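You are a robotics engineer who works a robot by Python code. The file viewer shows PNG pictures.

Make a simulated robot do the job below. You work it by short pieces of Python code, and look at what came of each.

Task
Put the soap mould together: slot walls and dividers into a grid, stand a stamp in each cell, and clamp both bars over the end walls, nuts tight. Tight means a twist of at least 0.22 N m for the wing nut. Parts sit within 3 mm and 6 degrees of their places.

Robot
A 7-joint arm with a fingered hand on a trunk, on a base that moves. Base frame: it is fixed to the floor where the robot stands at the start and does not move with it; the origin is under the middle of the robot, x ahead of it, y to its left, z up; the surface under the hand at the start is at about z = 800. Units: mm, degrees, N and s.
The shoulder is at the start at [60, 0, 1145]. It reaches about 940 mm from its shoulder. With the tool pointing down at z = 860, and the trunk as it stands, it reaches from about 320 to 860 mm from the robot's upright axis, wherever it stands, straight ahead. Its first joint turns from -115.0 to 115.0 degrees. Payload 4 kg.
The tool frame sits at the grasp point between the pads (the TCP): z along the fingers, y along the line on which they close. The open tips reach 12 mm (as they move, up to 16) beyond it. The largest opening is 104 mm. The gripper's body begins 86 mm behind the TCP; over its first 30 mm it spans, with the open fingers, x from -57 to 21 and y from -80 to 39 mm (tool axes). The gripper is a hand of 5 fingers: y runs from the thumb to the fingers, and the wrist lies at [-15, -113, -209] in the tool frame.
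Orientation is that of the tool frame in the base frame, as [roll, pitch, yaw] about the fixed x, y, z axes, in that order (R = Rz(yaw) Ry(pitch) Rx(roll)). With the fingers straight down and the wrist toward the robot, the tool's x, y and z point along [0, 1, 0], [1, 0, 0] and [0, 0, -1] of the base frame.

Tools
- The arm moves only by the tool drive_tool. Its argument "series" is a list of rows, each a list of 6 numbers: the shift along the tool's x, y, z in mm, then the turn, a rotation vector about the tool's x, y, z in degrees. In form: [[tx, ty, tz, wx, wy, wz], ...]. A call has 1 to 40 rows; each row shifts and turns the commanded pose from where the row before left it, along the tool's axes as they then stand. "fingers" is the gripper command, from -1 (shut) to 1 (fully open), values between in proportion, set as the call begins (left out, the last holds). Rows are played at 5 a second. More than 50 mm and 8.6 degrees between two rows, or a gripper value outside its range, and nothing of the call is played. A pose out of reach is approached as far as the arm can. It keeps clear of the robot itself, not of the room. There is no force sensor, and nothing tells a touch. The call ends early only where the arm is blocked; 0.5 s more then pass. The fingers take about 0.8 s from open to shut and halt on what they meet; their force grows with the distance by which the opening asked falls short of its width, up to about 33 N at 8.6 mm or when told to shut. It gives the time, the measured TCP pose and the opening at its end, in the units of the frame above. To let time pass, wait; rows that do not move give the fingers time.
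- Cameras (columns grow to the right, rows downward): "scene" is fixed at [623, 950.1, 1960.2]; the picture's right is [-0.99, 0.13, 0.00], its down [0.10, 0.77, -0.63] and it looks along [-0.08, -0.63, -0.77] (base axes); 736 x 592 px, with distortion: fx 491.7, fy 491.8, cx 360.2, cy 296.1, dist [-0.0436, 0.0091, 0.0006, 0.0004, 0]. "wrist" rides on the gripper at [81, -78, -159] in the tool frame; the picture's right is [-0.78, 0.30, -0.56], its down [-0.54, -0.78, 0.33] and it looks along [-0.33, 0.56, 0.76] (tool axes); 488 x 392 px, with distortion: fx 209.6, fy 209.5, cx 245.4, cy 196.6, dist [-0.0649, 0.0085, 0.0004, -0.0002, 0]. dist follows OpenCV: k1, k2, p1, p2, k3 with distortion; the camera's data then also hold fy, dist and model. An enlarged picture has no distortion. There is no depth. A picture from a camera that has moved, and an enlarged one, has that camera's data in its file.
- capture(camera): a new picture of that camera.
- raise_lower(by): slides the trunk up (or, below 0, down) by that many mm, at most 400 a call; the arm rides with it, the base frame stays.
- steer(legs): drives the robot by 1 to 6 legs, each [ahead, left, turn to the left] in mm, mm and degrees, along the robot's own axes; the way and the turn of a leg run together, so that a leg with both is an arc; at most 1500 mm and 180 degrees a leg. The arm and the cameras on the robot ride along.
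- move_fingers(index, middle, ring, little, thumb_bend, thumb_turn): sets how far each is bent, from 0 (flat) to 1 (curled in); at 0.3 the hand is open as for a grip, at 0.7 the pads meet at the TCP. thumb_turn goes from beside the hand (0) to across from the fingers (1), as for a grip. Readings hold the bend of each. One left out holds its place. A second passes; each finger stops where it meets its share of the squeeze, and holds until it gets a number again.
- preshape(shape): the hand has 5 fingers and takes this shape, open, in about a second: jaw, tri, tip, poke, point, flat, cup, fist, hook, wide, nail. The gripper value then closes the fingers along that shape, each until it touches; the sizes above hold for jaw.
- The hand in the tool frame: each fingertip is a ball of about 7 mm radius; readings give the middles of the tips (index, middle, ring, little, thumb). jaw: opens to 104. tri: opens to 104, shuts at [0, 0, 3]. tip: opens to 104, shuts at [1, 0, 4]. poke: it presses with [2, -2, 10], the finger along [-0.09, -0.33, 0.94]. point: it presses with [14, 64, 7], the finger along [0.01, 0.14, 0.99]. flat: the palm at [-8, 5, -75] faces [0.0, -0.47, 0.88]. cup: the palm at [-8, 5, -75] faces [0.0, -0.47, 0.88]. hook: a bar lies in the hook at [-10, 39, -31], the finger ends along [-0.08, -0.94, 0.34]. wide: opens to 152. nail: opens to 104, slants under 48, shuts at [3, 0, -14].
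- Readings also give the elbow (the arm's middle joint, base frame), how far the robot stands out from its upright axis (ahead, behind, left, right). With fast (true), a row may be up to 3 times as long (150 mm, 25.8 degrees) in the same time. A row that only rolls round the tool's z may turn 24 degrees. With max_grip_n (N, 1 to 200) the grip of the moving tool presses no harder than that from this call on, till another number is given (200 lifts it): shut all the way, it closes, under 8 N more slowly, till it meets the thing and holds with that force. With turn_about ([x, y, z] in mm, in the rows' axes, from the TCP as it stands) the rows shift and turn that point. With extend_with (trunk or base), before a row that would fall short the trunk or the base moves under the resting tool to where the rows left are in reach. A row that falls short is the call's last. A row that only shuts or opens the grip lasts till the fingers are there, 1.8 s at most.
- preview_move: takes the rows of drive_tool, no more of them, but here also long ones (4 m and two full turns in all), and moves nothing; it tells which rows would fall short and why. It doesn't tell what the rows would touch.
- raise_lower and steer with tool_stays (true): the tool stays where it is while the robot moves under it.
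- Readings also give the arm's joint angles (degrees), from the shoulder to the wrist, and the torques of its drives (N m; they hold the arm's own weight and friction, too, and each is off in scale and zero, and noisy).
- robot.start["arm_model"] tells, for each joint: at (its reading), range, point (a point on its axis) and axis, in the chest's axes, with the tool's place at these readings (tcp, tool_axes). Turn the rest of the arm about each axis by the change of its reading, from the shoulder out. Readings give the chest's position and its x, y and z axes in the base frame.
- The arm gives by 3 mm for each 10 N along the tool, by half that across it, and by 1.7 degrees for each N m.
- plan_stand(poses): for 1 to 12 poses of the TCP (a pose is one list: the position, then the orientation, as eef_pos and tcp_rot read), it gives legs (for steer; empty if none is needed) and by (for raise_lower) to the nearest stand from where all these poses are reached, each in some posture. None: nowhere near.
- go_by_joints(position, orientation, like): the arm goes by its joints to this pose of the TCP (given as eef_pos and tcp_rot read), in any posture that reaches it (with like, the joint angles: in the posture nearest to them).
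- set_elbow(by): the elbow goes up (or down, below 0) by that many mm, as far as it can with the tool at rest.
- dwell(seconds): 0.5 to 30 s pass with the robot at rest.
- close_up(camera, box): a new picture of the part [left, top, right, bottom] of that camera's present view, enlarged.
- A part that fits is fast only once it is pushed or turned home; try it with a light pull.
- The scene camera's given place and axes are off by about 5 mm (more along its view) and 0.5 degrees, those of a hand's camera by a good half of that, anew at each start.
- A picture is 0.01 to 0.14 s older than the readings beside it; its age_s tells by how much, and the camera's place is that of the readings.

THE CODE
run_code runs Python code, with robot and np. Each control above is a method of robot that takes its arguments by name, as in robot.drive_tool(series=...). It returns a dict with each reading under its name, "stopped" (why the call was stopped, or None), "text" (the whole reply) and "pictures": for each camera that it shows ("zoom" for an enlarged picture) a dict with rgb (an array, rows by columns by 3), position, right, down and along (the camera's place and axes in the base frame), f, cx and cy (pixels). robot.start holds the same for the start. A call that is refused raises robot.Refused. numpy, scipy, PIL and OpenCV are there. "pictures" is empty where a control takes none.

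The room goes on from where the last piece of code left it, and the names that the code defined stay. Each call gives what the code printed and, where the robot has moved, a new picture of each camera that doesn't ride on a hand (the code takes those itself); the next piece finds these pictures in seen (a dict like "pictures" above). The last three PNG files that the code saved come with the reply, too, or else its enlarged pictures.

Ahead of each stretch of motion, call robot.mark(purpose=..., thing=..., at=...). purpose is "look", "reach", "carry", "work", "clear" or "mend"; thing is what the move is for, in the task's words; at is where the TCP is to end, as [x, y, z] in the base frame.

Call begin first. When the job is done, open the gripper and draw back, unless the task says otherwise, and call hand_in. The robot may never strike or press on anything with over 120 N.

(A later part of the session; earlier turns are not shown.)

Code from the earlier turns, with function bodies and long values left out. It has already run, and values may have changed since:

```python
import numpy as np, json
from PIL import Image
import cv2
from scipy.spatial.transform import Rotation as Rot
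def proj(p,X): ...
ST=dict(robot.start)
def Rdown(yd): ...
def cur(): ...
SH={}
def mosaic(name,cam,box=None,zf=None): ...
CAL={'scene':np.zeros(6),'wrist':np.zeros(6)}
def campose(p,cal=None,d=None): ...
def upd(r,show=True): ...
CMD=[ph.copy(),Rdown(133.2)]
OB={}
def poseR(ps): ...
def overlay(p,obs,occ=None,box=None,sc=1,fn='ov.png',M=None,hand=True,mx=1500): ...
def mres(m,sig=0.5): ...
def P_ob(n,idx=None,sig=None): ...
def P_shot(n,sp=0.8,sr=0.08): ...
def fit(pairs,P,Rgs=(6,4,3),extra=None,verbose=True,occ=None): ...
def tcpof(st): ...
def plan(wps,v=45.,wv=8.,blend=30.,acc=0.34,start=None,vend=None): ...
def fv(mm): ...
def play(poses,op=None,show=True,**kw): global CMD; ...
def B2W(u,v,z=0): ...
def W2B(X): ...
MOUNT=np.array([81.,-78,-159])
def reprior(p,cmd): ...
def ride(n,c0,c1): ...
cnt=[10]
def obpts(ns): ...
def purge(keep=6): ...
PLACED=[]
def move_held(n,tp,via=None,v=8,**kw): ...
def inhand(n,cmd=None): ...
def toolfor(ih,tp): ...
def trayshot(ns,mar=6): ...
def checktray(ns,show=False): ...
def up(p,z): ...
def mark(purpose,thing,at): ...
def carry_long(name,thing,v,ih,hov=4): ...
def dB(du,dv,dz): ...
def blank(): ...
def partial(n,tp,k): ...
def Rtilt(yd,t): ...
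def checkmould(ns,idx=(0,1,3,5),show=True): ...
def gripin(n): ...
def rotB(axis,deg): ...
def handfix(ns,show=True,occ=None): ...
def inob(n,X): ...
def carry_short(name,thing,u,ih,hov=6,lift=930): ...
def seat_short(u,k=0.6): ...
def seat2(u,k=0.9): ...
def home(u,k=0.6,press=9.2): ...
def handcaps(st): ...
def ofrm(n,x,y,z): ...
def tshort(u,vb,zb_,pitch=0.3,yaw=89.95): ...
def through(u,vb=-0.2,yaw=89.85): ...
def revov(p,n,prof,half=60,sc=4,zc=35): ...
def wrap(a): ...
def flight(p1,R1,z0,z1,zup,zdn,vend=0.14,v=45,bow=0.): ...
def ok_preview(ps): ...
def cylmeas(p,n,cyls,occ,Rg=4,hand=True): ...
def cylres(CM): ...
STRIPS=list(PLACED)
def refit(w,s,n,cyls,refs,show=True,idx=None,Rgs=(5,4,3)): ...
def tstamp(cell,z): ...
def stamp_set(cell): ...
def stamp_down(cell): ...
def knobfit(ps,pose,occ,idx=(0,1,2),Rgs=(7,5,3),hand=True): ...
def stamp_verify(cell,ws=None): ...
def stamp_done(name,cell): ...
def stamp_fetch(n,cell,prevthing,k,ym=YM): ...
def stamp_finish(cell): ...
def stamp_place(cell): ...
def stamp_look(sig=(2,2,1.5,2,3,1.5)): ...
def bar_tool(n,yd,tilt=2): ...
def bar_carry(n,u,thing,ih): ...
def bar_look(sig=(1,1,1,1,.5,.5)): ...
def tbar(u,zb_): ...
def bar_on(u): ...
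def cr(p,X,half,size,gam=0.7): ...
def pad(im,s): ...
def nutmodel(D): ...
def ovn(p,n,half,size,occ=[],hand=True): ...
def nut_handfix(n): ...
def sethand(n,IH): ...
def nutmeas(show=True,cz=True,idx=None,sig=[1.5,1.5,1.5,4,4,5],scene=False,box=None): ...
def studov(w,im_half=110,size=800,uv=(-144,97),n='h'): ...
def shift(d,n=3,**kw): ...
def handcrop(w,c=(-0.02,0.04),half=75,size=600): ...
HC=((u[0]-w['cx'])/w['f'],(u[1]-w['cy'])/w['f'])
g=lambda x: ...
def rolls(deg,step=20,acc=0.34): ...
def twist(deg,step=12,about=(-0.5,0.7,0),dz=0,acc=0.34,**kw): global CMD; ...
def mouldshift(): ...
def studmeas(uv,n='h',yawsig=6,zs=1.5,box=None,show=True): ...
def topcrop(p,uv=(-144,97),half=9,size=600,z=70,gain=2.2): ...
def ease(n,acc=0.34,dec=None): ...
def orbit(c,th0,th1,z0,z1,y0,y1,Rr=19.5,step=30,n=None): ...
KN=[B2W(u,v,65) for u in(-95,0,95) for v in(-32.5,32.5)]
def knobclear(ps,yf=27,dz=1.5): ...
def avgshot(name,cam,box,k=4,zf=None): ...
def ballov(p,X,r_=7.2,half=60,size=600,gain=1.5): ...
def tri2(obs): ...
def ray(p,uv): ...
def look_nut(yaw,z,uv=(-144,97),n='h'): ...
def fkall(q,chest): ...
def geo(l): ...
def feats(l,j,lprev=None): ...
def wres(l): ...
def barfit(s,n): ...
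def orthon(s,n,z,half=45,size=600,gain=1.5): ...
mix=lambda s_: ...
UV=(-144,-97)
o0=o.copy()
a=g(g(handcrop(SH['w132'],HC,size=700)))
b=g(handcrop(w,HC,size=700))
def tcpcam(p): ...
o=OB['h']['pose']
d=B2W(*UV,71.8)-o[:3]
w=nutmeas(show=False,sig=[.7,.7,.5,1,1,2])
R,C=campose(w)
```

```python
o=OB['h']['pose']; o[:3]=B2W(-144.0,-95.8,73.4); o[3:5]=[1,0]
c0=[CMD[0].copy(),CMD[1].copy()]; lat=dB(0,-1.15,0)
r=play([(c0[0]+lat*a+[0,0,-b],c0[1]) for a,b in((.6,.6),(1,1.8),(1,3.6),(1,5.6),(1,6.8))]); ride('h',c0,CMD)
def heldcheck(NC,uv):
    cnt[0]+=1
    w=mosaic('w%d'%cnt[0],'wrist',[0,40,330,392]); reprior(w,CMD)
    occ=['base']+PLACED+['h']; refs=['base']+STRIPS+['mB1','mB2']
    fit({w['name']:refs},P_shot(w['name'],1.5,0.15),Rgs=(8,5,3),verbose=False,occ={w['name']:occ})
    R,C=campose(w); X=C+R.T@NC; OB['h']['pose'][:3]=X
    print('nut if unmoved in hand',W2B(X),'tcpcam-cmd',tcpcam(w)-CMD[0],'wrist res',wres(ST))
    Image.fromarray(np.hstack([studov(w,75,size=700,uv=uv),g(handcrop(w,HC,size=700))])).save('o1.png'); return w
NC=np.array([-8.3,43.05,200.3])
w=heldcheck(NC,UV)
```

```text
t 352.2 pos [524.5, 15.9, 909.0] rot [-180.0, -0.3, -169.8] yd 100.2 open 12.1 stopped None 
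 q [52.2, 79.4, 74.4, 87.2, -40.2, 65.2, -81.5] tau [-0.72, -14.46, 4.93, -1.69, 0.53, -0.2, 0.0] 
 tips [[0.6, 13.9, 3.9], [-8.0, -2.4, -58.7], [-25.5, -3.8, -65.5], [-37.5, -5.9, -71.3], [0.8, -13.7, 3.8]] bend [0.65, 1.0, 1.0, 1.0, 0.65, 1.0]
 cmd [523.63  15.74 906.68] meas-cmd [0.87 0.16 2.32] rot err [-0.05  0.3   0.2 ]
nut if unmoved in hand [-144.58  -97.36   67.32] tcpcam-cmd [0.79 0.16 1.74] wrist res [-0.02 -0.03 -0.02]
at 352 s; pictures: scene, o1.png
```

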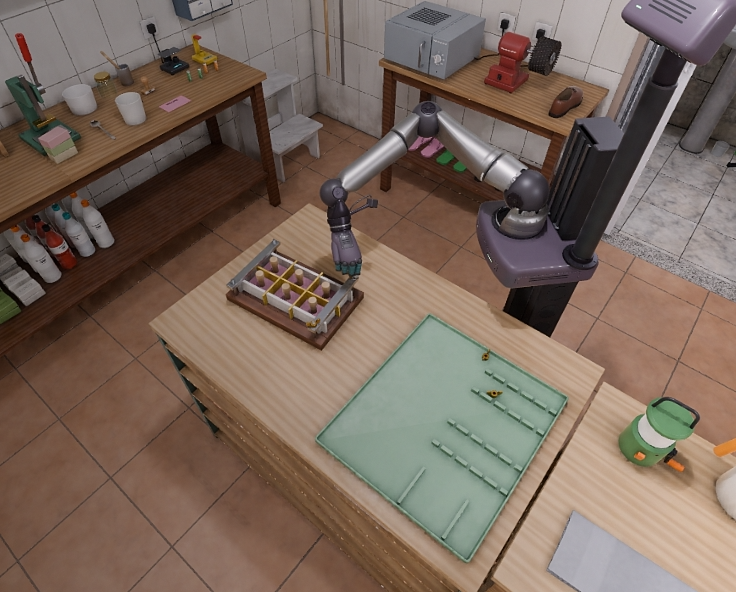

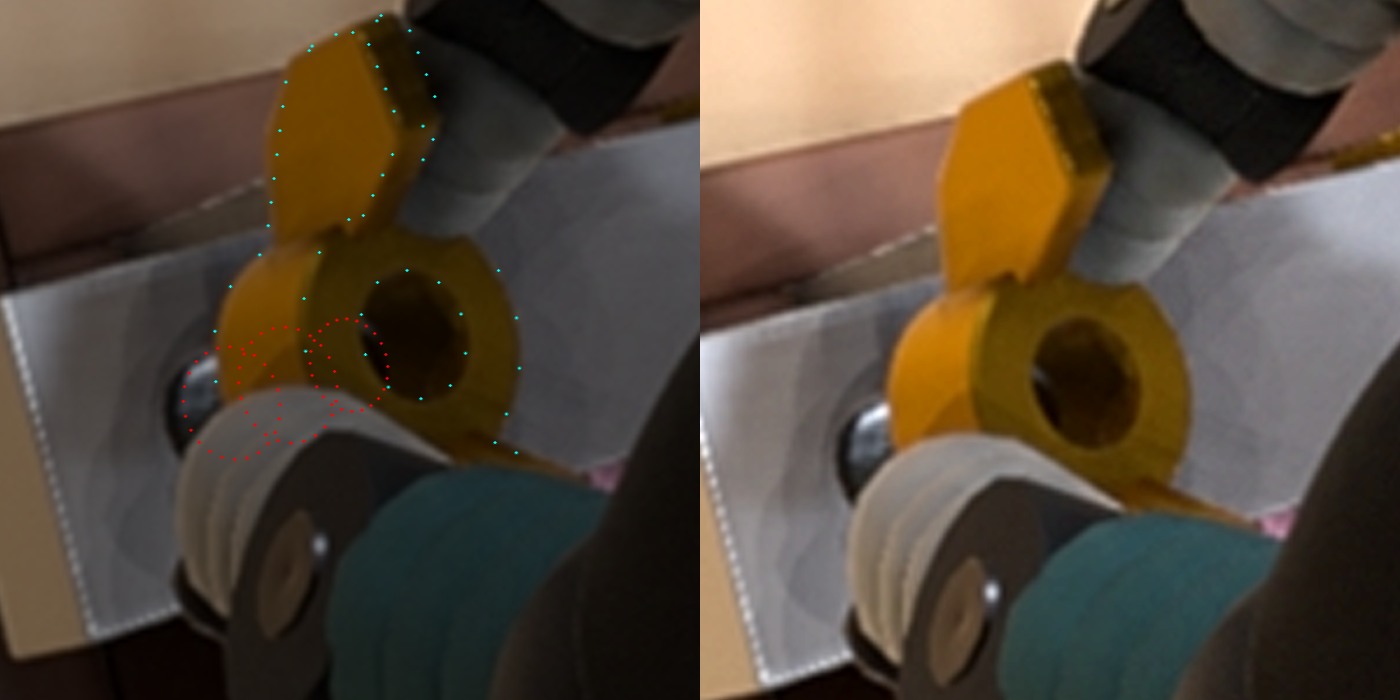

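```python
r=shift(dB(0.3,0.2,-10.3),5)
w=heldcheck(NC,UV)
Image.fromarray(topcrop(w,UV)).save('o2.png')
```

```text
t 353.9 pos [525.0, 16.4, 899.4] rot [-180.0, -0.2, -169.8] yd 100.2 open 12.3 stopped None 
 q [51.9, 80.2, 73.5, 86.9, -40.6, 64.5, -82.0] tau [-1.29, -13.36, 3.95, -0.85, 0.33, -0.3, -0.04] 
 tips [[1.8, 11.4, 4.3], [-8.0, -2.4, -58.7], [-25.5, -3.8, -65.5], [-37.5, -5.9, -71.3], [1.6, -14.2, 3.0]] bend [0.67, 1.0, 1.0, 1.0, 0.65, 1.0]
 cmd [523.99  15.71 896.38] meas-cmd [1.01 0.69 3.02] rot err [-0.04  0.2   0.2 ]
nut if unmoved in hand [-144.14  -97.05   57.9 ] tcpcam-cmd [0.73 0.33 2.62] wrist res [-0.22 -0.14 -0.06]
tan 0.7080507042176356
at 354 s; pictures: scene, o1.png, o2.png
```

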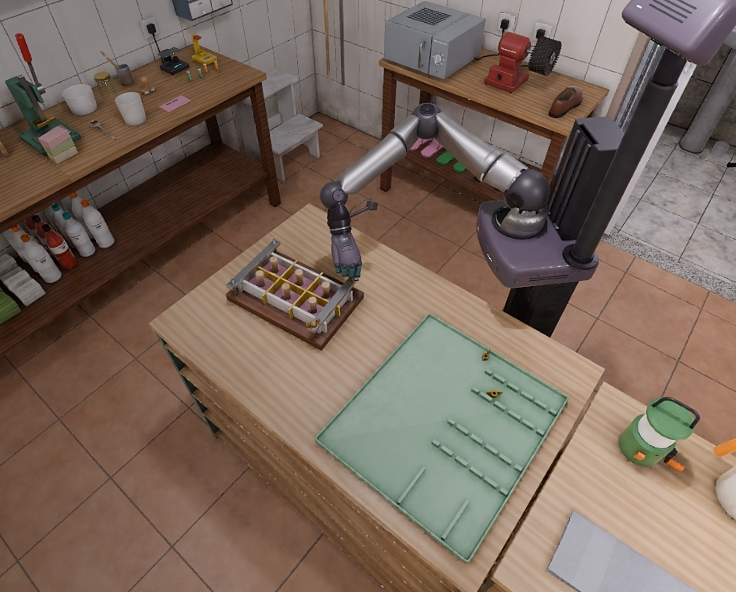

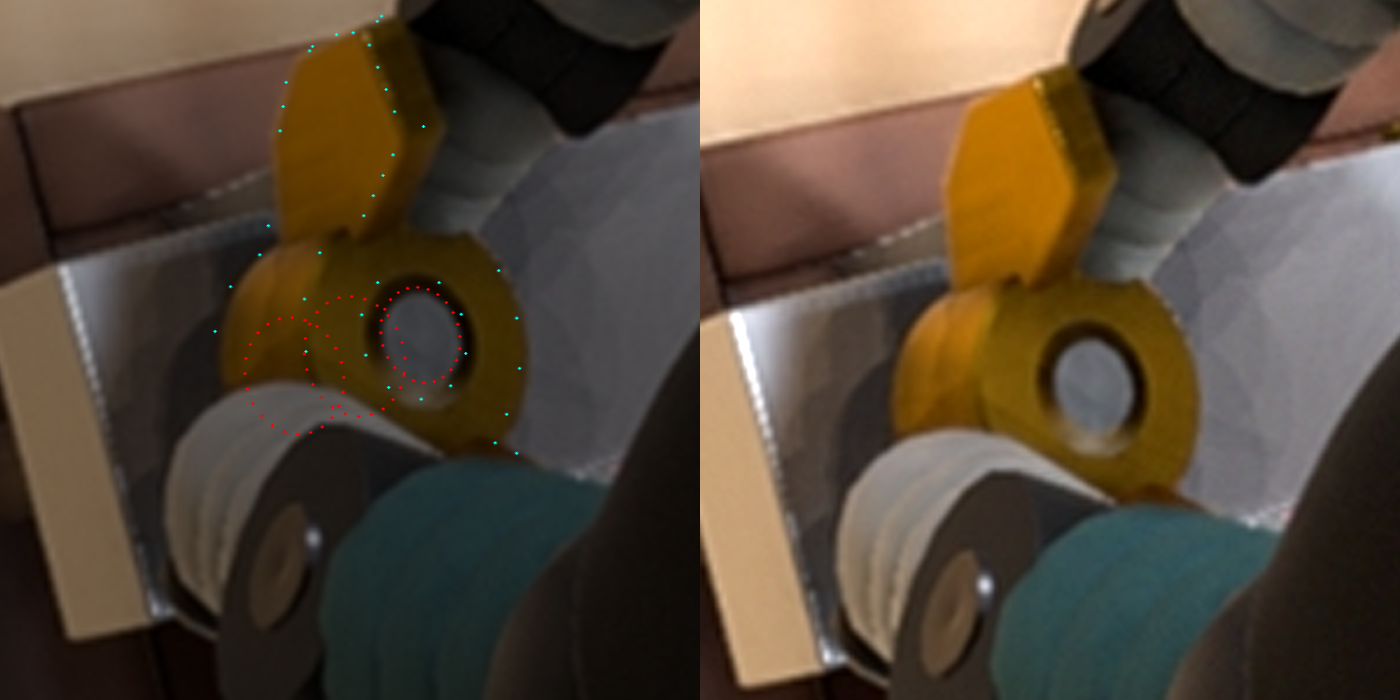

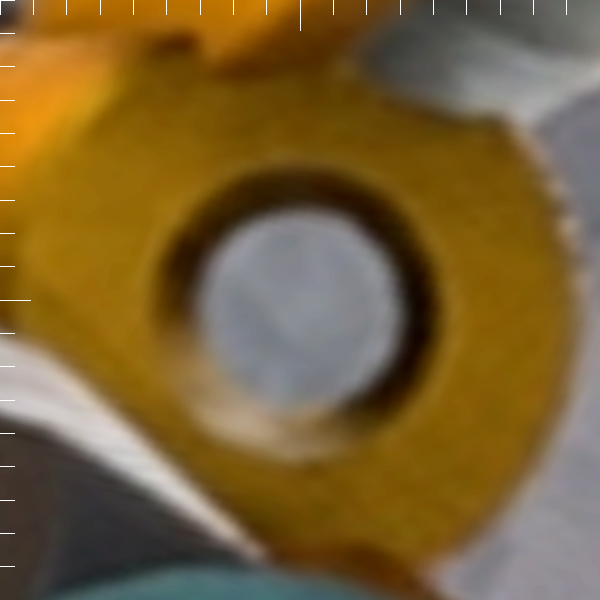

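```python
print(robot.preview_move(series=[[0,0,0,0,0,float(a)] for a in rolls(150)])['text'][:200])
mark('work','second wing nut',CMD[0])
r=twist(150,13,about=(-0.8,0.3,0))
print(wres(ST))
w,s,im=look_nut(-3,58.5,UV); Image.fromarray(im).save('o1.png')
```

```text
every row is in reach
fingertips at the last pose, as now bent (base frame): [[533.0, 10.0, 893.0], [517.0, 13.0, 956.0], [503.0, 3.0, 962.0], [492.0, -3.0, 968.0], [516.0, 28.0, 894.0]]
t 357.6 pos [528.6, 23.1, 897.0] rot [179.8, -0.4, 40.6] yd -49.4 open 6.9 stopped None 
 q [-61.0, 62.8, -61.1, 111.5, 50.7, 19.9, 29.2] tau [2.44, -11.22, -5.17, 4.16, -0.93, 0.89, -0.27] 
 tips [[4.3, 6.0, 2.5], [-8.0, -2.4, -58.7], [-25.5, -3.8, -65.5], [-37.5, -5.9, -71.3], [1.8, -5.7, 0.5]] bend [0.71, 1.0, 1.0, 1.0, 0.68, 1.0]
 cmd [525.14  16.89 896.38] meas-cmd [3.46 6.21 0.62] rot err [ 0.11 -0.43  0.6 ]
[-0.86  1.85 -0.29]
cam d [-1.28  0.29 -0.05  0.21 -0.17 -0.35] refs 1123 | nut [-143.97  -96.97   56.32] yaw -31.4 rel hand -71.4 3 0.4 tcpcam-cmd [ 2.41  4.36 -0.64]
tan 0.7427247485328179
at 358 s; pictures: scene, o1.png
```

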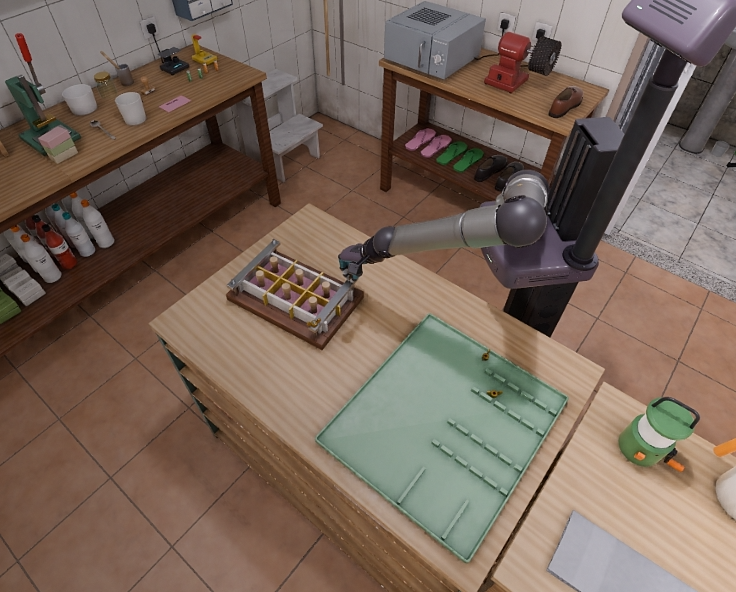

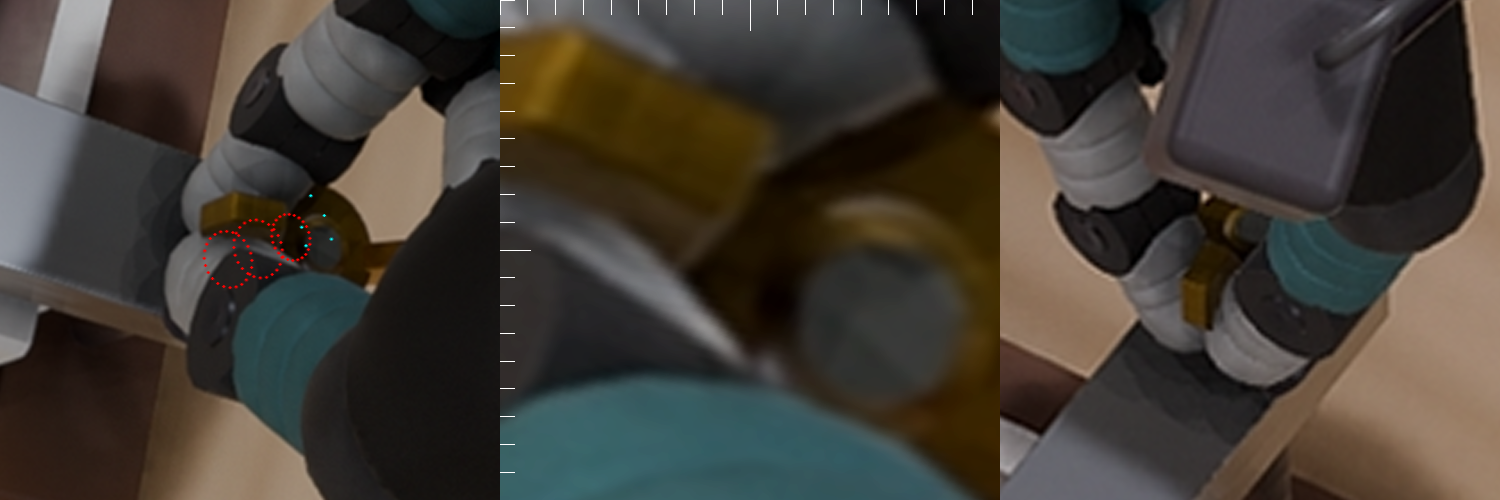

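```python
s=mouldshift()
overlay(s,['tb'],['tb']+PLACED,sc=1.3,fn='o2.png')
wf=mosaic('wfull','wrist',[60,40,400,380]); reprior(wf,CMD)
Image.fromarray(g(wf['rgb'])).save('o1.png'); print(wf['rgb'].shape)
```

```text
mould shift [-0.84 -0.53  0.38] 530 0.2009679196252037
(1117, 1130, 3)
at 358 s; pictures: o2.png, o1.png
```

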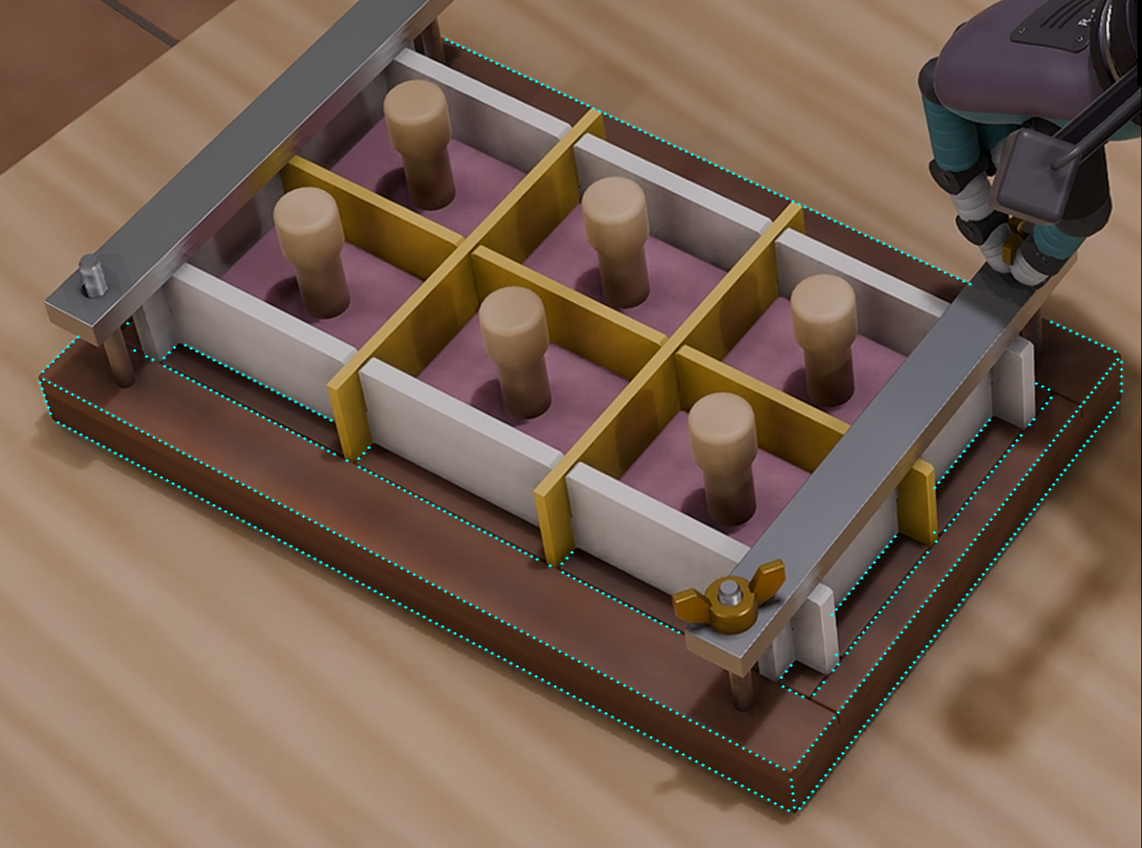

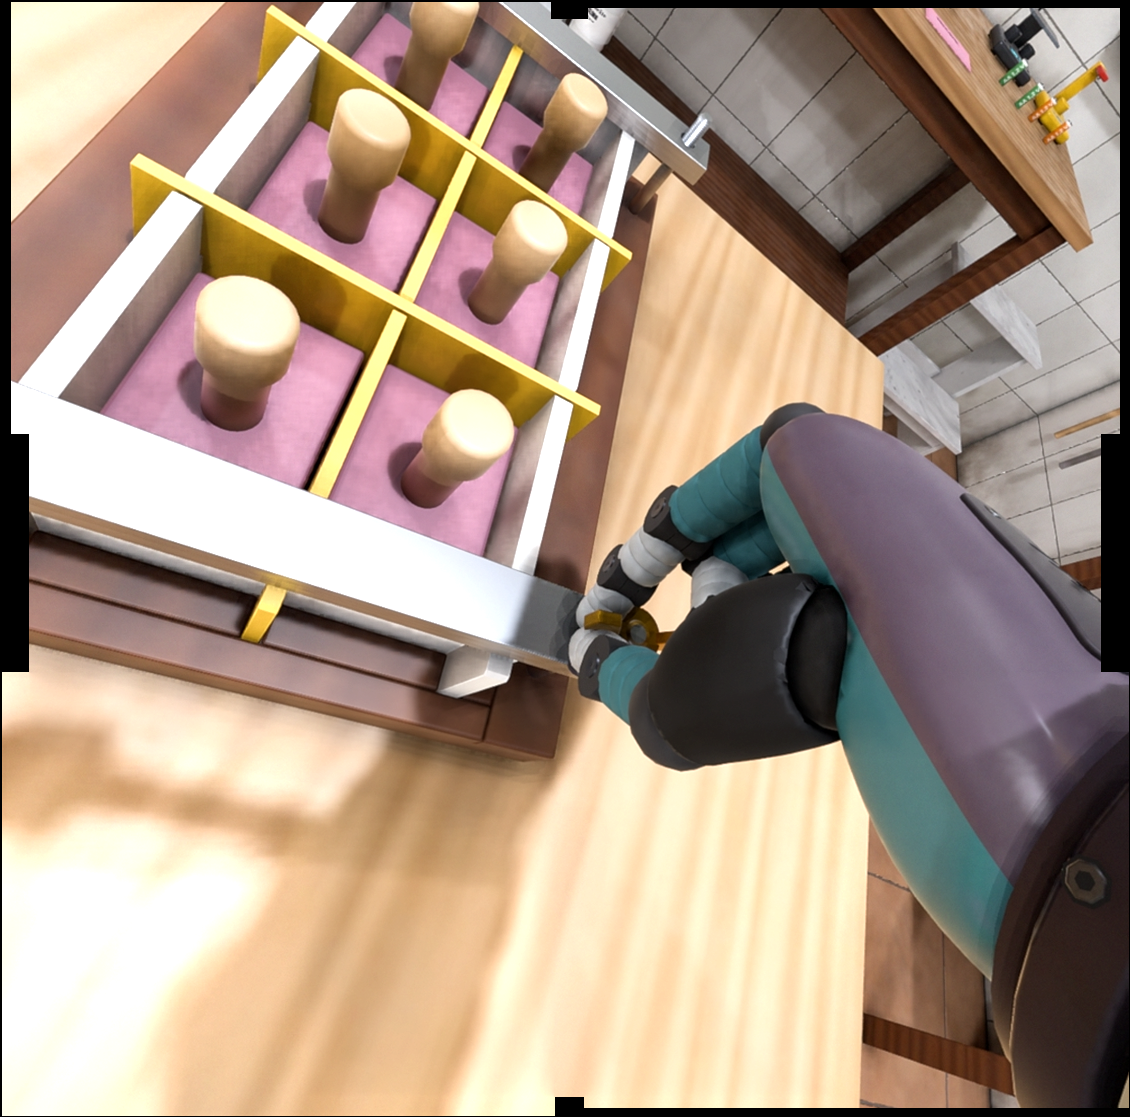

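```python
def movemould(extra=()):
    b0=OB['base']['pose'].copy(); b1=OB['tb']['pose'].copy(); dR=poseR(b1)@poseR(b0).T
    for n in PLACED+['st-1-1','st-1+1','st+1-1','st+1+1']+list(extra):
        o=OB[n]['pose']; R=dR@poseR(o); o[:3]=b1[:3]+dR@(o[:3]-b0[:3]); o[3:]=Rot.from_matrix(R).as_euler('xyz',degrees=True)
    OB['base']['pose'][:]=b1
    global KN; KN=[B2W(u,v,65) for u in(-95,0,95) for v in(-32.5,32.5)]
movemould(); S2=B2W(*UV,70); print(S2,OB['base']['pose'])
w,s,im=look_nut(36,58.5,UV)
o=OB['h']['pose']
Image.fromarray(np.vstack([im,np.hstack([g(ovn(w,'h',80,750,hand=False)),g(ovn(s,'h',55,750,hand=False))])])).save('o1.png')
```

```text
[525.9   14.84 900.17] [698.91   0.27 830.17   0.     0.   -38.78]
cam d [-2.56 -0.31 -1.58 -0.04  0.2  -0.1 ] refs 1600 | nut [-143.9   -96.99   58.88] yaw 58.7 rel hand 18.7 19 0.67 tcpcam-cmd [3.29 6.12 0.02]
tan 0.7626817101106426
at 358 s; pictures: o1.png
```

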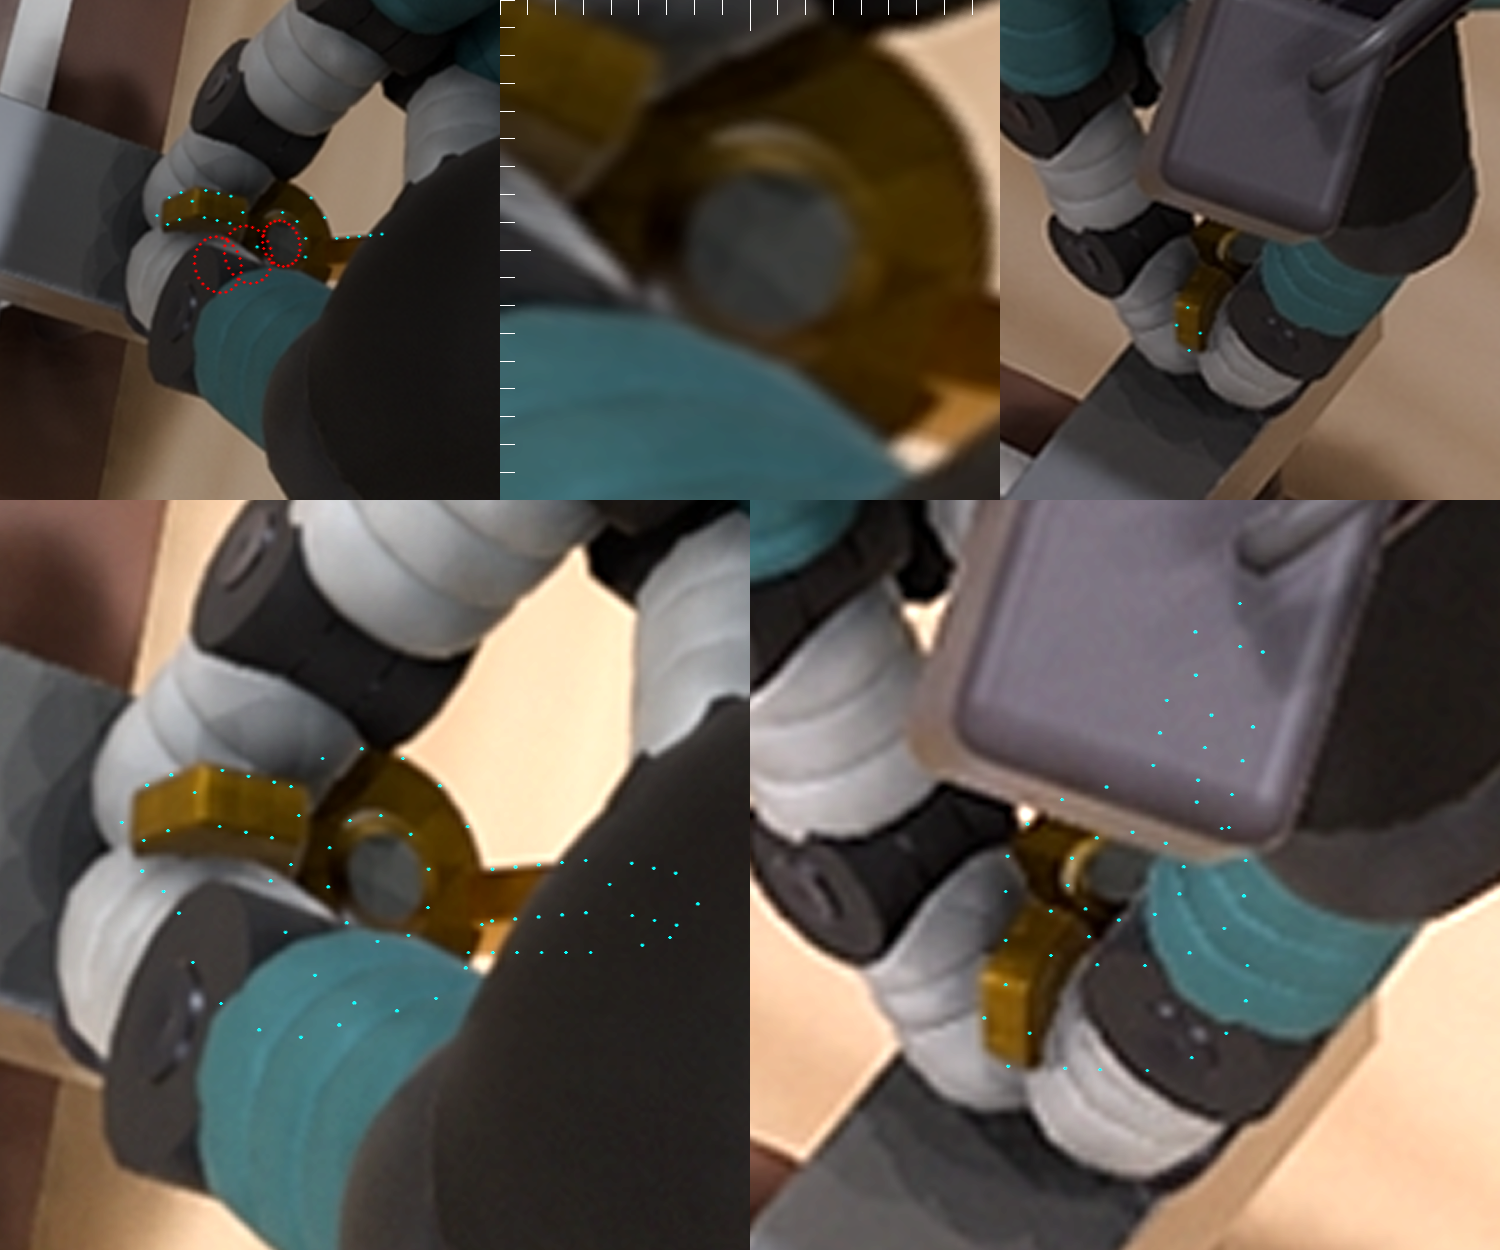

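```python
THB=np.array([0.6,-28.2,0])
def spin(c,th0,th1,z0,z1,y0,y1,Rr=14.5,step=30,lead=False):
    n=3
    while max(np.diff(np.r_[0,ease(n)])*abs(th1-th0))>step or max(np.diff(np.r_[0,ease(n)])*abs(y1-y0))>8.5: n+=1
    ps=[]
    for k,e in enumerate(ease(n)):
        th=np.radians(th0+(th1-th0)*e); R=Rdown(y0+(y1-y0)*e); r_=Rr; z=z0+(z1-z0)*e
        if lead and k<3: r_=Rr+(28-Rr)*(.75,.35,.08)[k]; z=z+(CMD[0][2]-z)*(.45,.05,0)[k]
        p=np.array([c[0]+r_*np.cos(th),c[1]+r_*np.sin(th),0])-R@THB; p[2]=z
        ps.append((p,R))
    return ps
C2=S2[:2]-[0.6,0.6]
ps=spin(C2,130,-651,905.5,903.0,-50,100,lead=True); print(len(ps),knobclear(ps)); ok_preview(ps)
mark('work','second wing nut',ps[-1][0])
r=play(ps,op=41); print(wres(ST))
w,s,im=look_nut(59,56.6,UV); Image.fromarray(im).save('o1.png'); _=mouldshift()
```

```text
28 4.423761447548918
t 363.8 pos [525.4, 47.7, 907.3] rot [-179.2, -0.3, -170.6] yd 99.4 open 44.5 stopped None 
 q [45.8, 72.4, 66.0, 88.0, -31.0, 57.8, -83.4] tau [-7.46, -11.31, 6.75, 0.13, 1.61, -2.9, -0.31] 
 tips [[0.4, 27.1, 4.4], [-7.8, -3.9, -47.3], [-25.8, -7.4, -55.7], [-35.8, -8.4, -61.1], [4.9, -35.8, 3.8]] bend [0.54, 0.93, 0.95, 0.96, 0.51, 0.98]
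 cmd [526.19  55.65 903.  ] meas-cmd [-0.79 -7.95  4.3 ] rot err [-0.84  0.16 -0.6 ]
[ 1.1  -2.76 -0.33]
cam d [-0.87  0.59 -2.16  0.18 -0.27 -0.05] refs 386 | nut [-143.66  -97.17   57.05] yaw 57.9 rel hand 47.9 19 2.5 tcpcam-cmd [-0.99 -5.86  3.49]
tan 0.5079349596446564
mould shift [-0.21 -0.41  0.18] 539 0.24816649958503914
at 364 s; pictures: scene, o1.png
```

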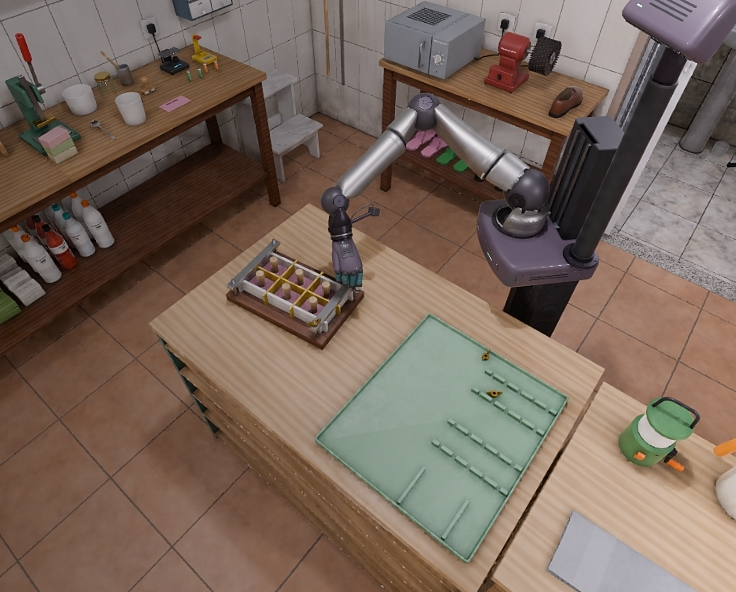

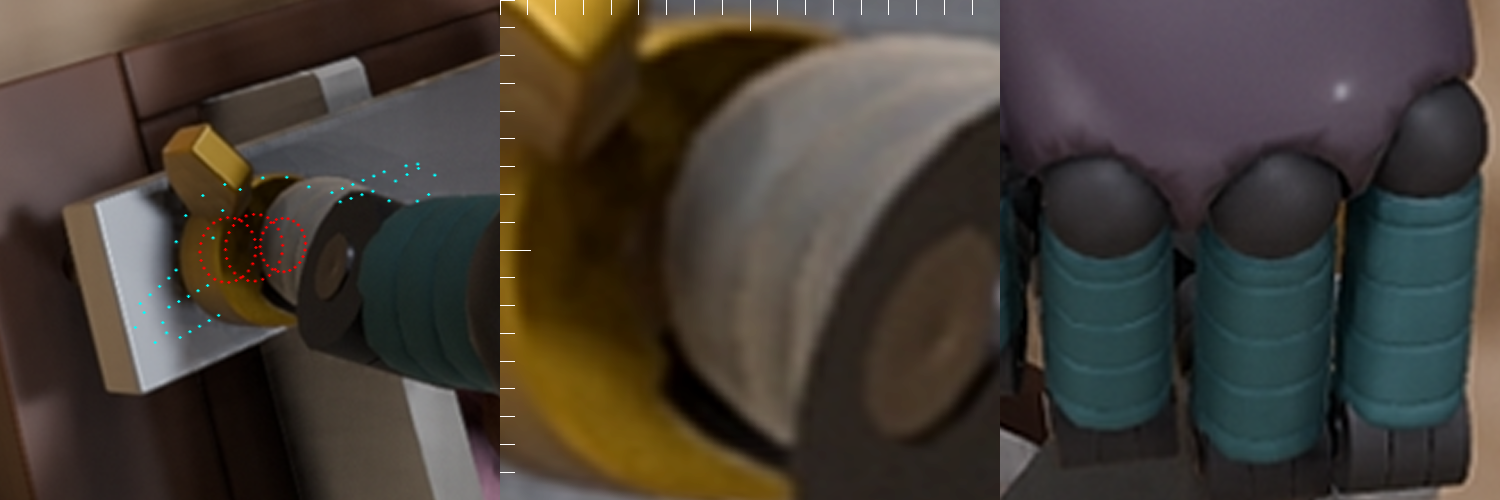

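```python
movemould(); S2=B2W(*UV,70)
w,s,im=look_nut(160,57.5,UV)
o=OB['h']['pose']
Image.fromarray(np.hstack([g(ovn(w,'h',80,800,hand=False)),g(handcrop(w,(HC[0],HC[1]+.14),90,800))])).save('o1.png')
pos,R=cur(); th=tcpcam(w)+R@np.array(ST['fingertips'][4]); print('thumb',W2B(th),'rel stud in tool',R.T@(th-S2))
def wrench_at(l,X):
    """force at the point X that explains the three wrist residuals"""
    p,R,P,A=geo(l); J=np.array([np.cross(A[j],(X-P[j])/1000) for j in(4,5,6)]); return np.linalg.lstsq(J,-wres(l),rcond=0.05)[0]
print('force on thumb (lateral to the wrist line)',R.T@wrench_at(ST,th))
```

```text
cam d [-1.52  0.73 -2.73  0.19 -0.22  0.08] refs 392 | nut [-143.75  -97.04   58.38] yaw 174.7 rel hand -15.3 25 0.65 tcpcam-cmd [-1.5  -6.58  3.52]
tan 0.5081857438361073
thumb [-143.36  -97.73   73.08] rel stud in tool [ 0.13 -1.01 -3.06]
force on thumb (lateral to the wrist line) [10.95 -8.4   2.09]
at 364 s; pictures: o1.png
```

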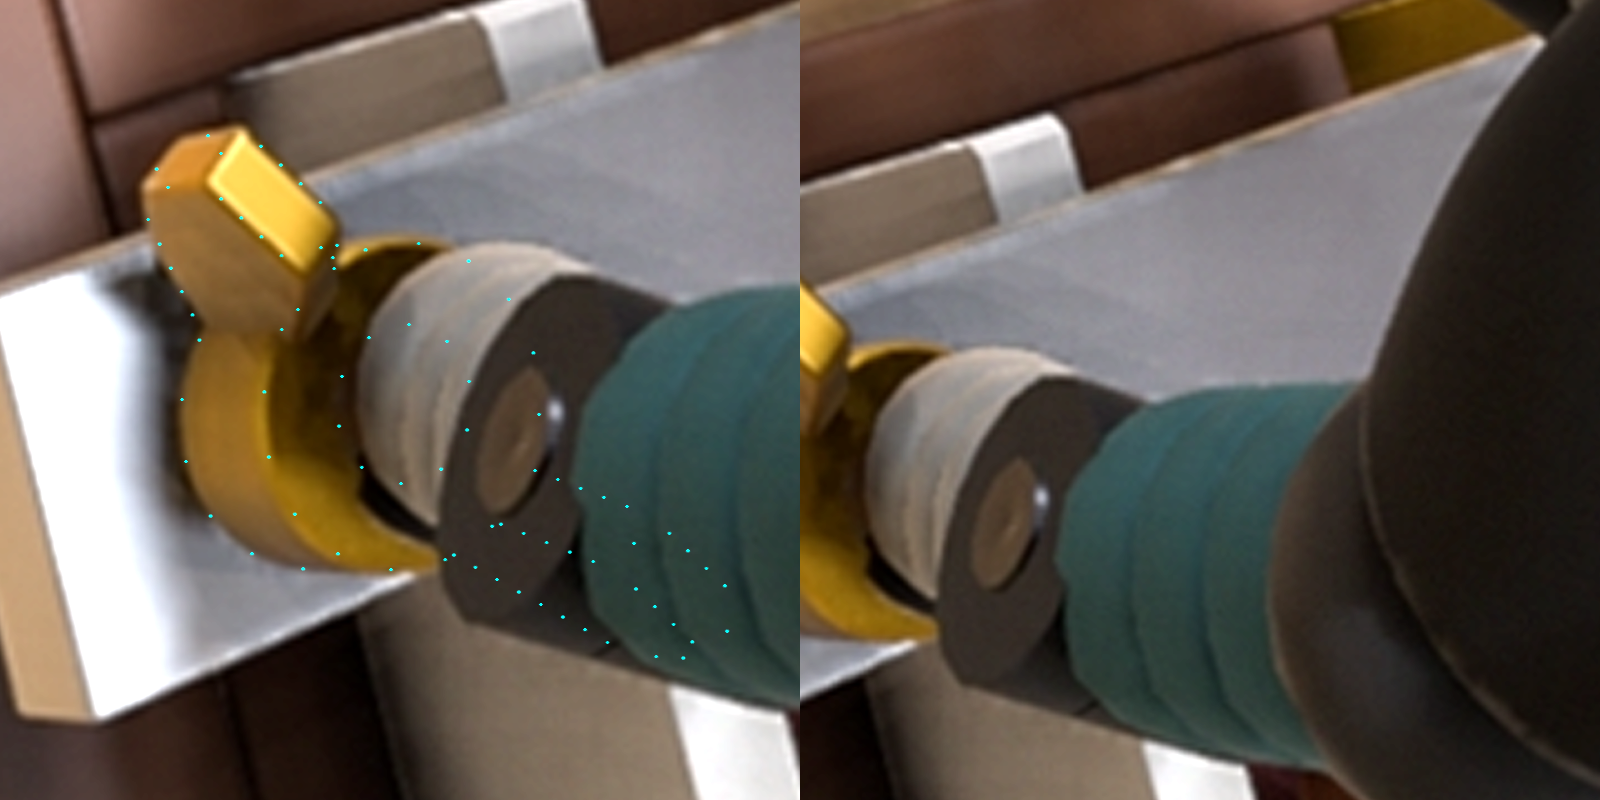

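```python
p0,R0=CMD[0].copy(),CMD[1].copy(); u69=np.array([np.cos(np.radians(69)),np.sin(np.radians(69)),0])
pc=np.r_[C2,0]+[-0.6,-0.9,0]; ptop=pc+R0@np.array([0,3.,0]); ptop[2]=936
wps=[(p0-u69*13+[0,0,3],R0),(p0-u69*15+[0,0,20],R0),(ptop,R0)]
ps=plan(wps,v=14,blend=12,acc=0.4); print(len(ps))
mark('mend','second wing nut',ptop)
r=play(ps)
r=upd(robot.preshape(shape='tri')); print(wres(ST))
_=mouldshift(); movemould(); S2=B2W(*UV,70)
w,s,im=look_nut(175,58.3,UV); Image.fromarray(im).save('o1.png')
```

```text
6
t 365.7 pos [524.8, 17.6, 937.6] rot [179.7, -0.3, -169.9] yd 100.1 open 38.1 stopped None 
 q [50.5, 70.5, 68.5, 87.4, -28.4, 63.2, -86.8] tau [0.04, -15.14, 4.71, -3.13, 0.57, 0.05, -0.02] 
 tips [[0.4, 27.1, 4.4], [-7.8, -3.9, -47.3], [-25.8, -7.4, -55.7], [-35.8, -8.4, -61.1], [0.7, -28.7, 3.3]] bend [0.54, 0.93, 0.95, 0.96, 0.56, 1.0]
 cmd [524.18  16.29 936.  ] meas-cmd [0.62 1.31 1.6 ] rot err [0.24 0.35 0.1 ]
t 366.6 pos [524.8, 17.4, 937.6] rot [179.7, -0.3, -169.9] yd 100.1 open 93.2 stopped None 
 q [50.4, 70.4, 68.5, 87.4, -28.4, 63.3, -86.7] tau [-0.15, -14.64, 4.69, -2.81, 0.54, -0.02, 0.02] 
 tips [[8.1, 59.0, 2.9], [-10.1, 53.4, 3.6], [-25.8, -7.4, -55.7], [-35.8, -8.4, -61.1], [0.0, -57.8, 1.1]] bend [0.3, 0.35, 0.95, 0.96, 0.36, 0.98]
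[-0.01  0.06 -0.  ]
mould shift [ 0.28  1.32 -0.52] 574 0.20025507650013868
cam d [-0.17 -1.42  0.69  0.16 -0.2   0.05] refs 365 | nut [-144.02  -96.98   57.85] yaw 191.4 rel hand 1.4 55 0.57 tcpcam-cmd [-0.74  2.02  0.62]
tan 0.5686551878772049
at 376 s; pictures: scene, o1.png
```

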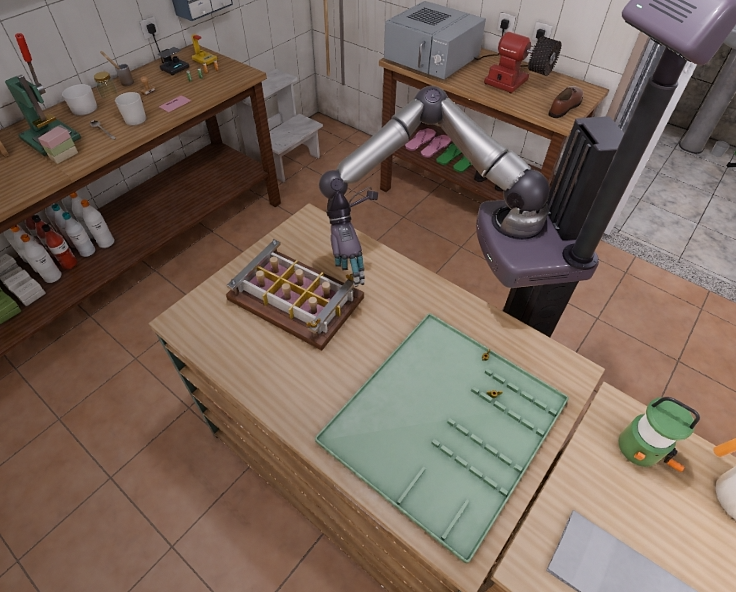

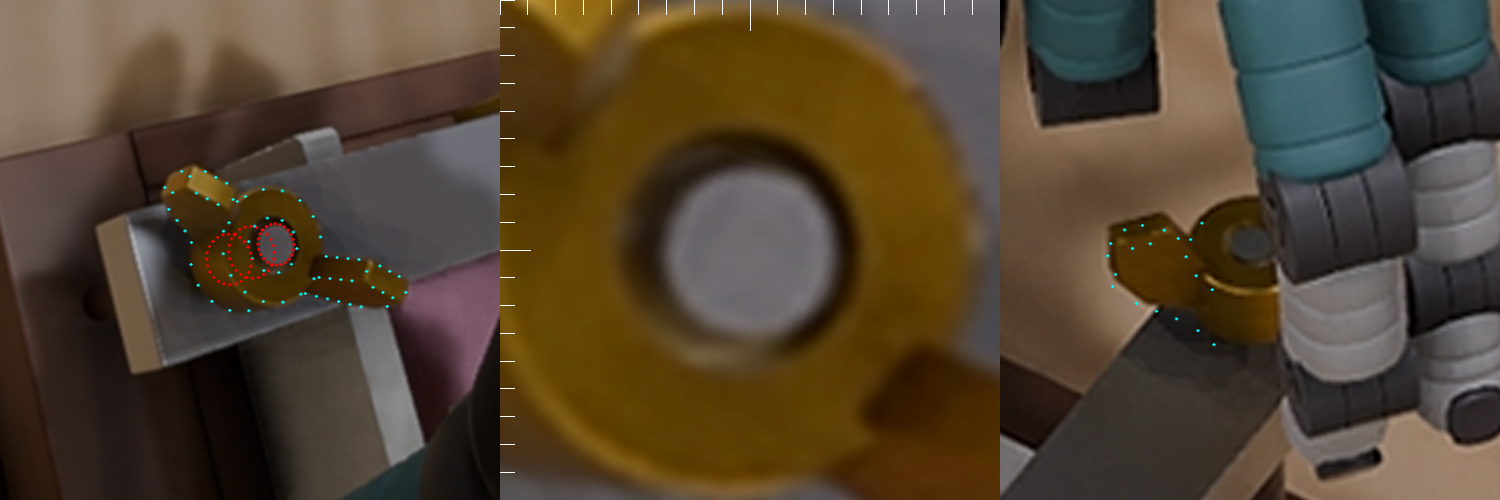

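```python
C2=S2[:2]-[0.3,1.0]; R0=Rdown(100)
pa=np.r_[C2+26*np.array([np.cos(np.radians(-80)),np.sin(np.radians(-80))]),0]-R0@THB
down=[(up(pa,z),R0) for z in(932,924,914,906)]
CMDs=CMD; CMD=[up(pa,906),R0]
# wing at 191.4 (= -168.6); 540 degrees of the nut first
sp=spin(C2,-80,-168.6-540+10,901.8,900.0,100,100,Rr=15,lead=True); CMD=CMDs
ps=down+sp; print(len(ps),knobclear(ps)); ok_preview(ps)
mark('work','second wing nut',ps[-1][0])
r=play(ps,op=41); print(wres(ST))
_=mouldshift(); movemould(); S2=B2W(*UV,70)
w,s,im=look_nut(11,57,UV); Image.fromarray(im).save('o1.png')
pos,R=cur(); th=tcpcam(w)+R@np.array(ST['fingertips'][4]); print('thumb',W2B(th),'R',np.linalg.norm((th-S2)[:2]),'force',R.T@wrench_at(ST,th))
```

```text
27 47.11280349446777
t 384.0 pos [533.0, 51.6, 900.8] rot [179.8, -0.4, -169.9] yd 100.1 open 39.5 stopped None 
 q [45.0, 74.0, 65.5, 85.9, -30.3, 58.5, -85.4] tau [0.79, -15.01, 4.08, -3.56, 0.14, 0.12, -0.03] 
 tips [[8.5, 27.8, 3.5], [-8.8, 27.1, 4.9], [-24.6, -7.3, -54.9], [-36.4, -8.1, -61.2], [-4.4, -26.7, 3.5]] bend [0.54, 0.54, 0.95, 0.96, 0.55, 1.0]
 cmd [535.42  49.09 900.  ] meas-cmd [-2.42  2.51  0.8 ] rot err [0.13 0.43 0.1 ]
[-0.38  0.22 -0.05]
mould shift [-0.07  0.01 -0.01] 555 0.20685562383141703
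cam d [-0.66 -1.1   1.35 -0.07 -0.24  0.13] refs 459 | nut [-143.84  -97.07   56.58] yaw -5.6 rel hand -15.6 47 0.92 tcpcam-cmd [-1.69  2.14 -0.73]
tan 0.5016201125079158
thumb [-136.67  -79.51   65.47] R 18.963317787727068 force [-0.71  1.95 -0.77]
at 385 s; pictures: scene, o1.png
```

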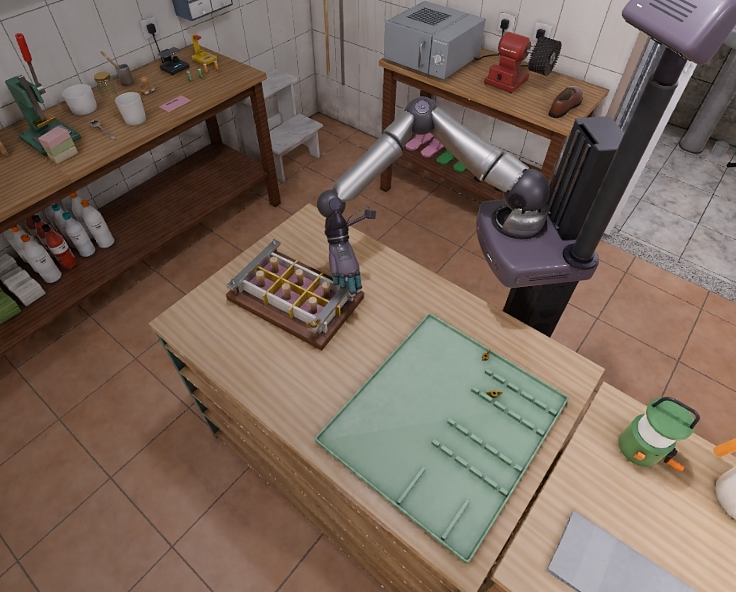

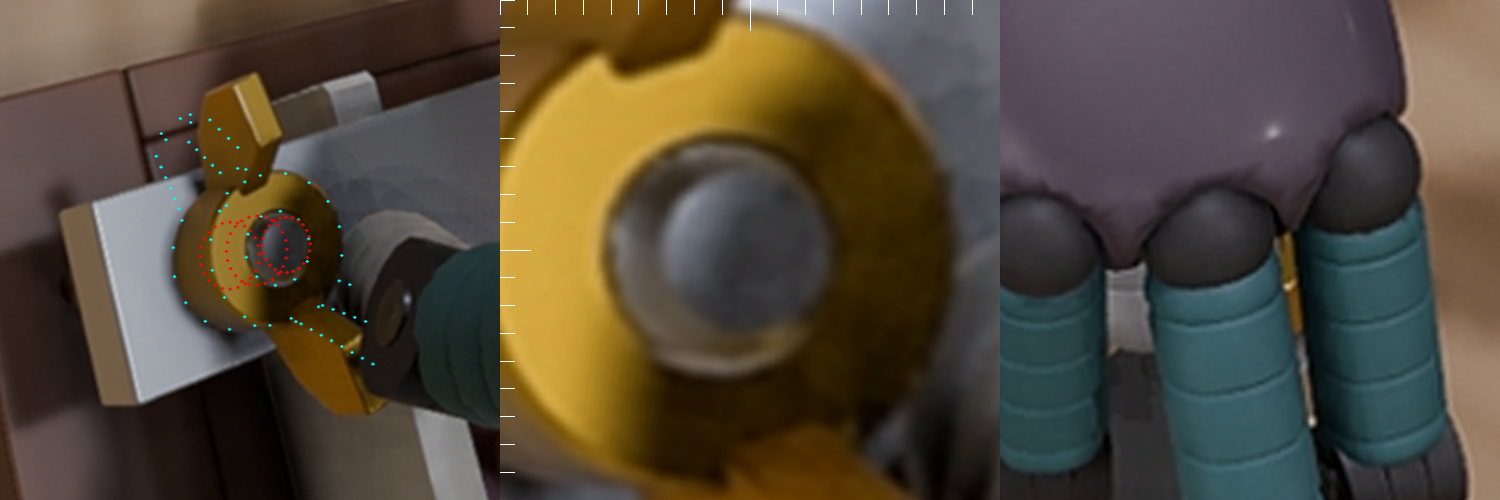

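```python
from scipy.ndimage import map_coordinates, gaussian_filter
def protrusion(p,uv,show=False,k0=None):
    """height of the stud's tip over the hub's top, from the offset of the hole's rim and the tip's disc"""
    half=11; size=440; sc=size/(2*half)
    R,C=campose(p); S=B2W(uv[0],uv[1],70); e1=(S-C)*[1,1,0]; e1/=np.linalg.norm(e1); e2=np.array([e1[1],-e1[0],0]); tn=np.linalg.norm((S-C)[:2])/(C-S)[2]
    t=np.linspace(-half,half,size); X=S+t[None,:,None]*e1+t[:,None,None]*e2
    u=proj(p,X.reshape(-1,3)).reshape(size,size,2).astype(np.float32)
    im=cv2.remap(p['rgb'],u[...,0],u[...,1],cv2.INTER_CUBIC).astype(float)
    L=np.log(im+6); gold=gaussian_filter(np.clip((im[...,0]-im[...,2])/(im[...,0]+8),0,1),2); grey=gaussian_filter(im[...,2],2)
    def ring(F,c,r_,a,d=.35):
        f=lambda rr:map_coordinates(F,[(c[1]+rr*np.sin(a)+half)*sc,(c[0]+rr*np.cos(a)+half)*sc],order=1); return f(r_+d)-f(r_-d)
    A=np.linspace(0,2*np.pi,72,endpoint=False); best=(-1e9,)
    for x in np.arange(-1.5,1.5,.05):
        for y in np.arange(-1,1,.05):
            v=np.mean(np.sqrt(np.clip(-ring(grey,(x,y),3.1,A),0,None)))
            if v>best[0]: best=(v,x,y)
    cd=np.array(best[1:]); best=(-1e9,); A2=np.radians(np.arange(95,266,4))
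    for x in np.arange(-4.5,.6,.04):
        v=np.mean(np.sqrt(np.clip(ring(gold,cd+[x,0],4.22,A2),0,None)))
        if v>best[0]: best=(v,x)
    x1=best[1]; best=(-1e9,); A3=np.radians(np.arange(-40,41,2))
    for x in np.arange(x1-1,x1+1,.04):
        v=np.mean(np.sqrt(np.clip(-ring(gold,cd+[x,0],8.5,A3),0,None)))
        if v>best[0]: best=(v,x)
    x2=best[1]; out=np.clip(im*255/np.percentile(im,97),0,255).astype(np.uint8)
    for c,r_,aa,col in((cd,3.1,A,(255,0,0)),(cd+[x1,0],4.22,A2,(0,255,255)),(cd+[x2,0],8.5,A3,(0,255,0))):
        for a in aa[::2]: cv2.circle(out,(int((c[0]+r_*np.cos(a)+half)*sc*16),int((c[1]+r_*np.sin(a)+half)*sc*16)),14,col,-1,cv2.LINE_AA,4)
    return -x1/tn,-x2/tn,out
names=[k for k in SH if k[0]=='w' and k[1:].isdigit() and int(k[1:])>=121]; print(names)
b_now=OB['base']['pose'].copy(); ims=[]
for k,uv,old in [('w121',(-144,97),1),('w124',(-144,97),1),('w125',(-144,97),1),('w126',(-144,97),1),('w127',(-144,97),1),('w136',UV,1),(names[-2],UV,0),(names[-1],UV,0)]:
    if old: OB['base']['pose'][:]=[699.75,0.8,830.17,0,0,-39.16]
    a,b,im=protrusion(SH[k],uv); OB['base']['pose'][:]=b_now; print(k,round(a,2),round(b,2)); ims.append(im)
Image.fromarray(np.vstack([np.hstack(ims[:4]),np.hstack(ims[4:])])).save('o1.png')
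```

```text
['w121', 'w123', 'w124', 'w125', 'w126', 'w127', 'w130', 'w131', 'w132', 'w133', 'w134', 'w135', 'w136', 'w137', 'w139', 'w140', 'w142', 'w144', 'w146']
w121 -0.82 0.54
w124 1.35 1.21
w125 2.38 1.89
w126 2.67 3.6
w127 5.47 4.96
w136 -0.82 0.31
w144 1.51 0.6
w146 1.32 2.19
at 385 s; pictures: o1.png
```

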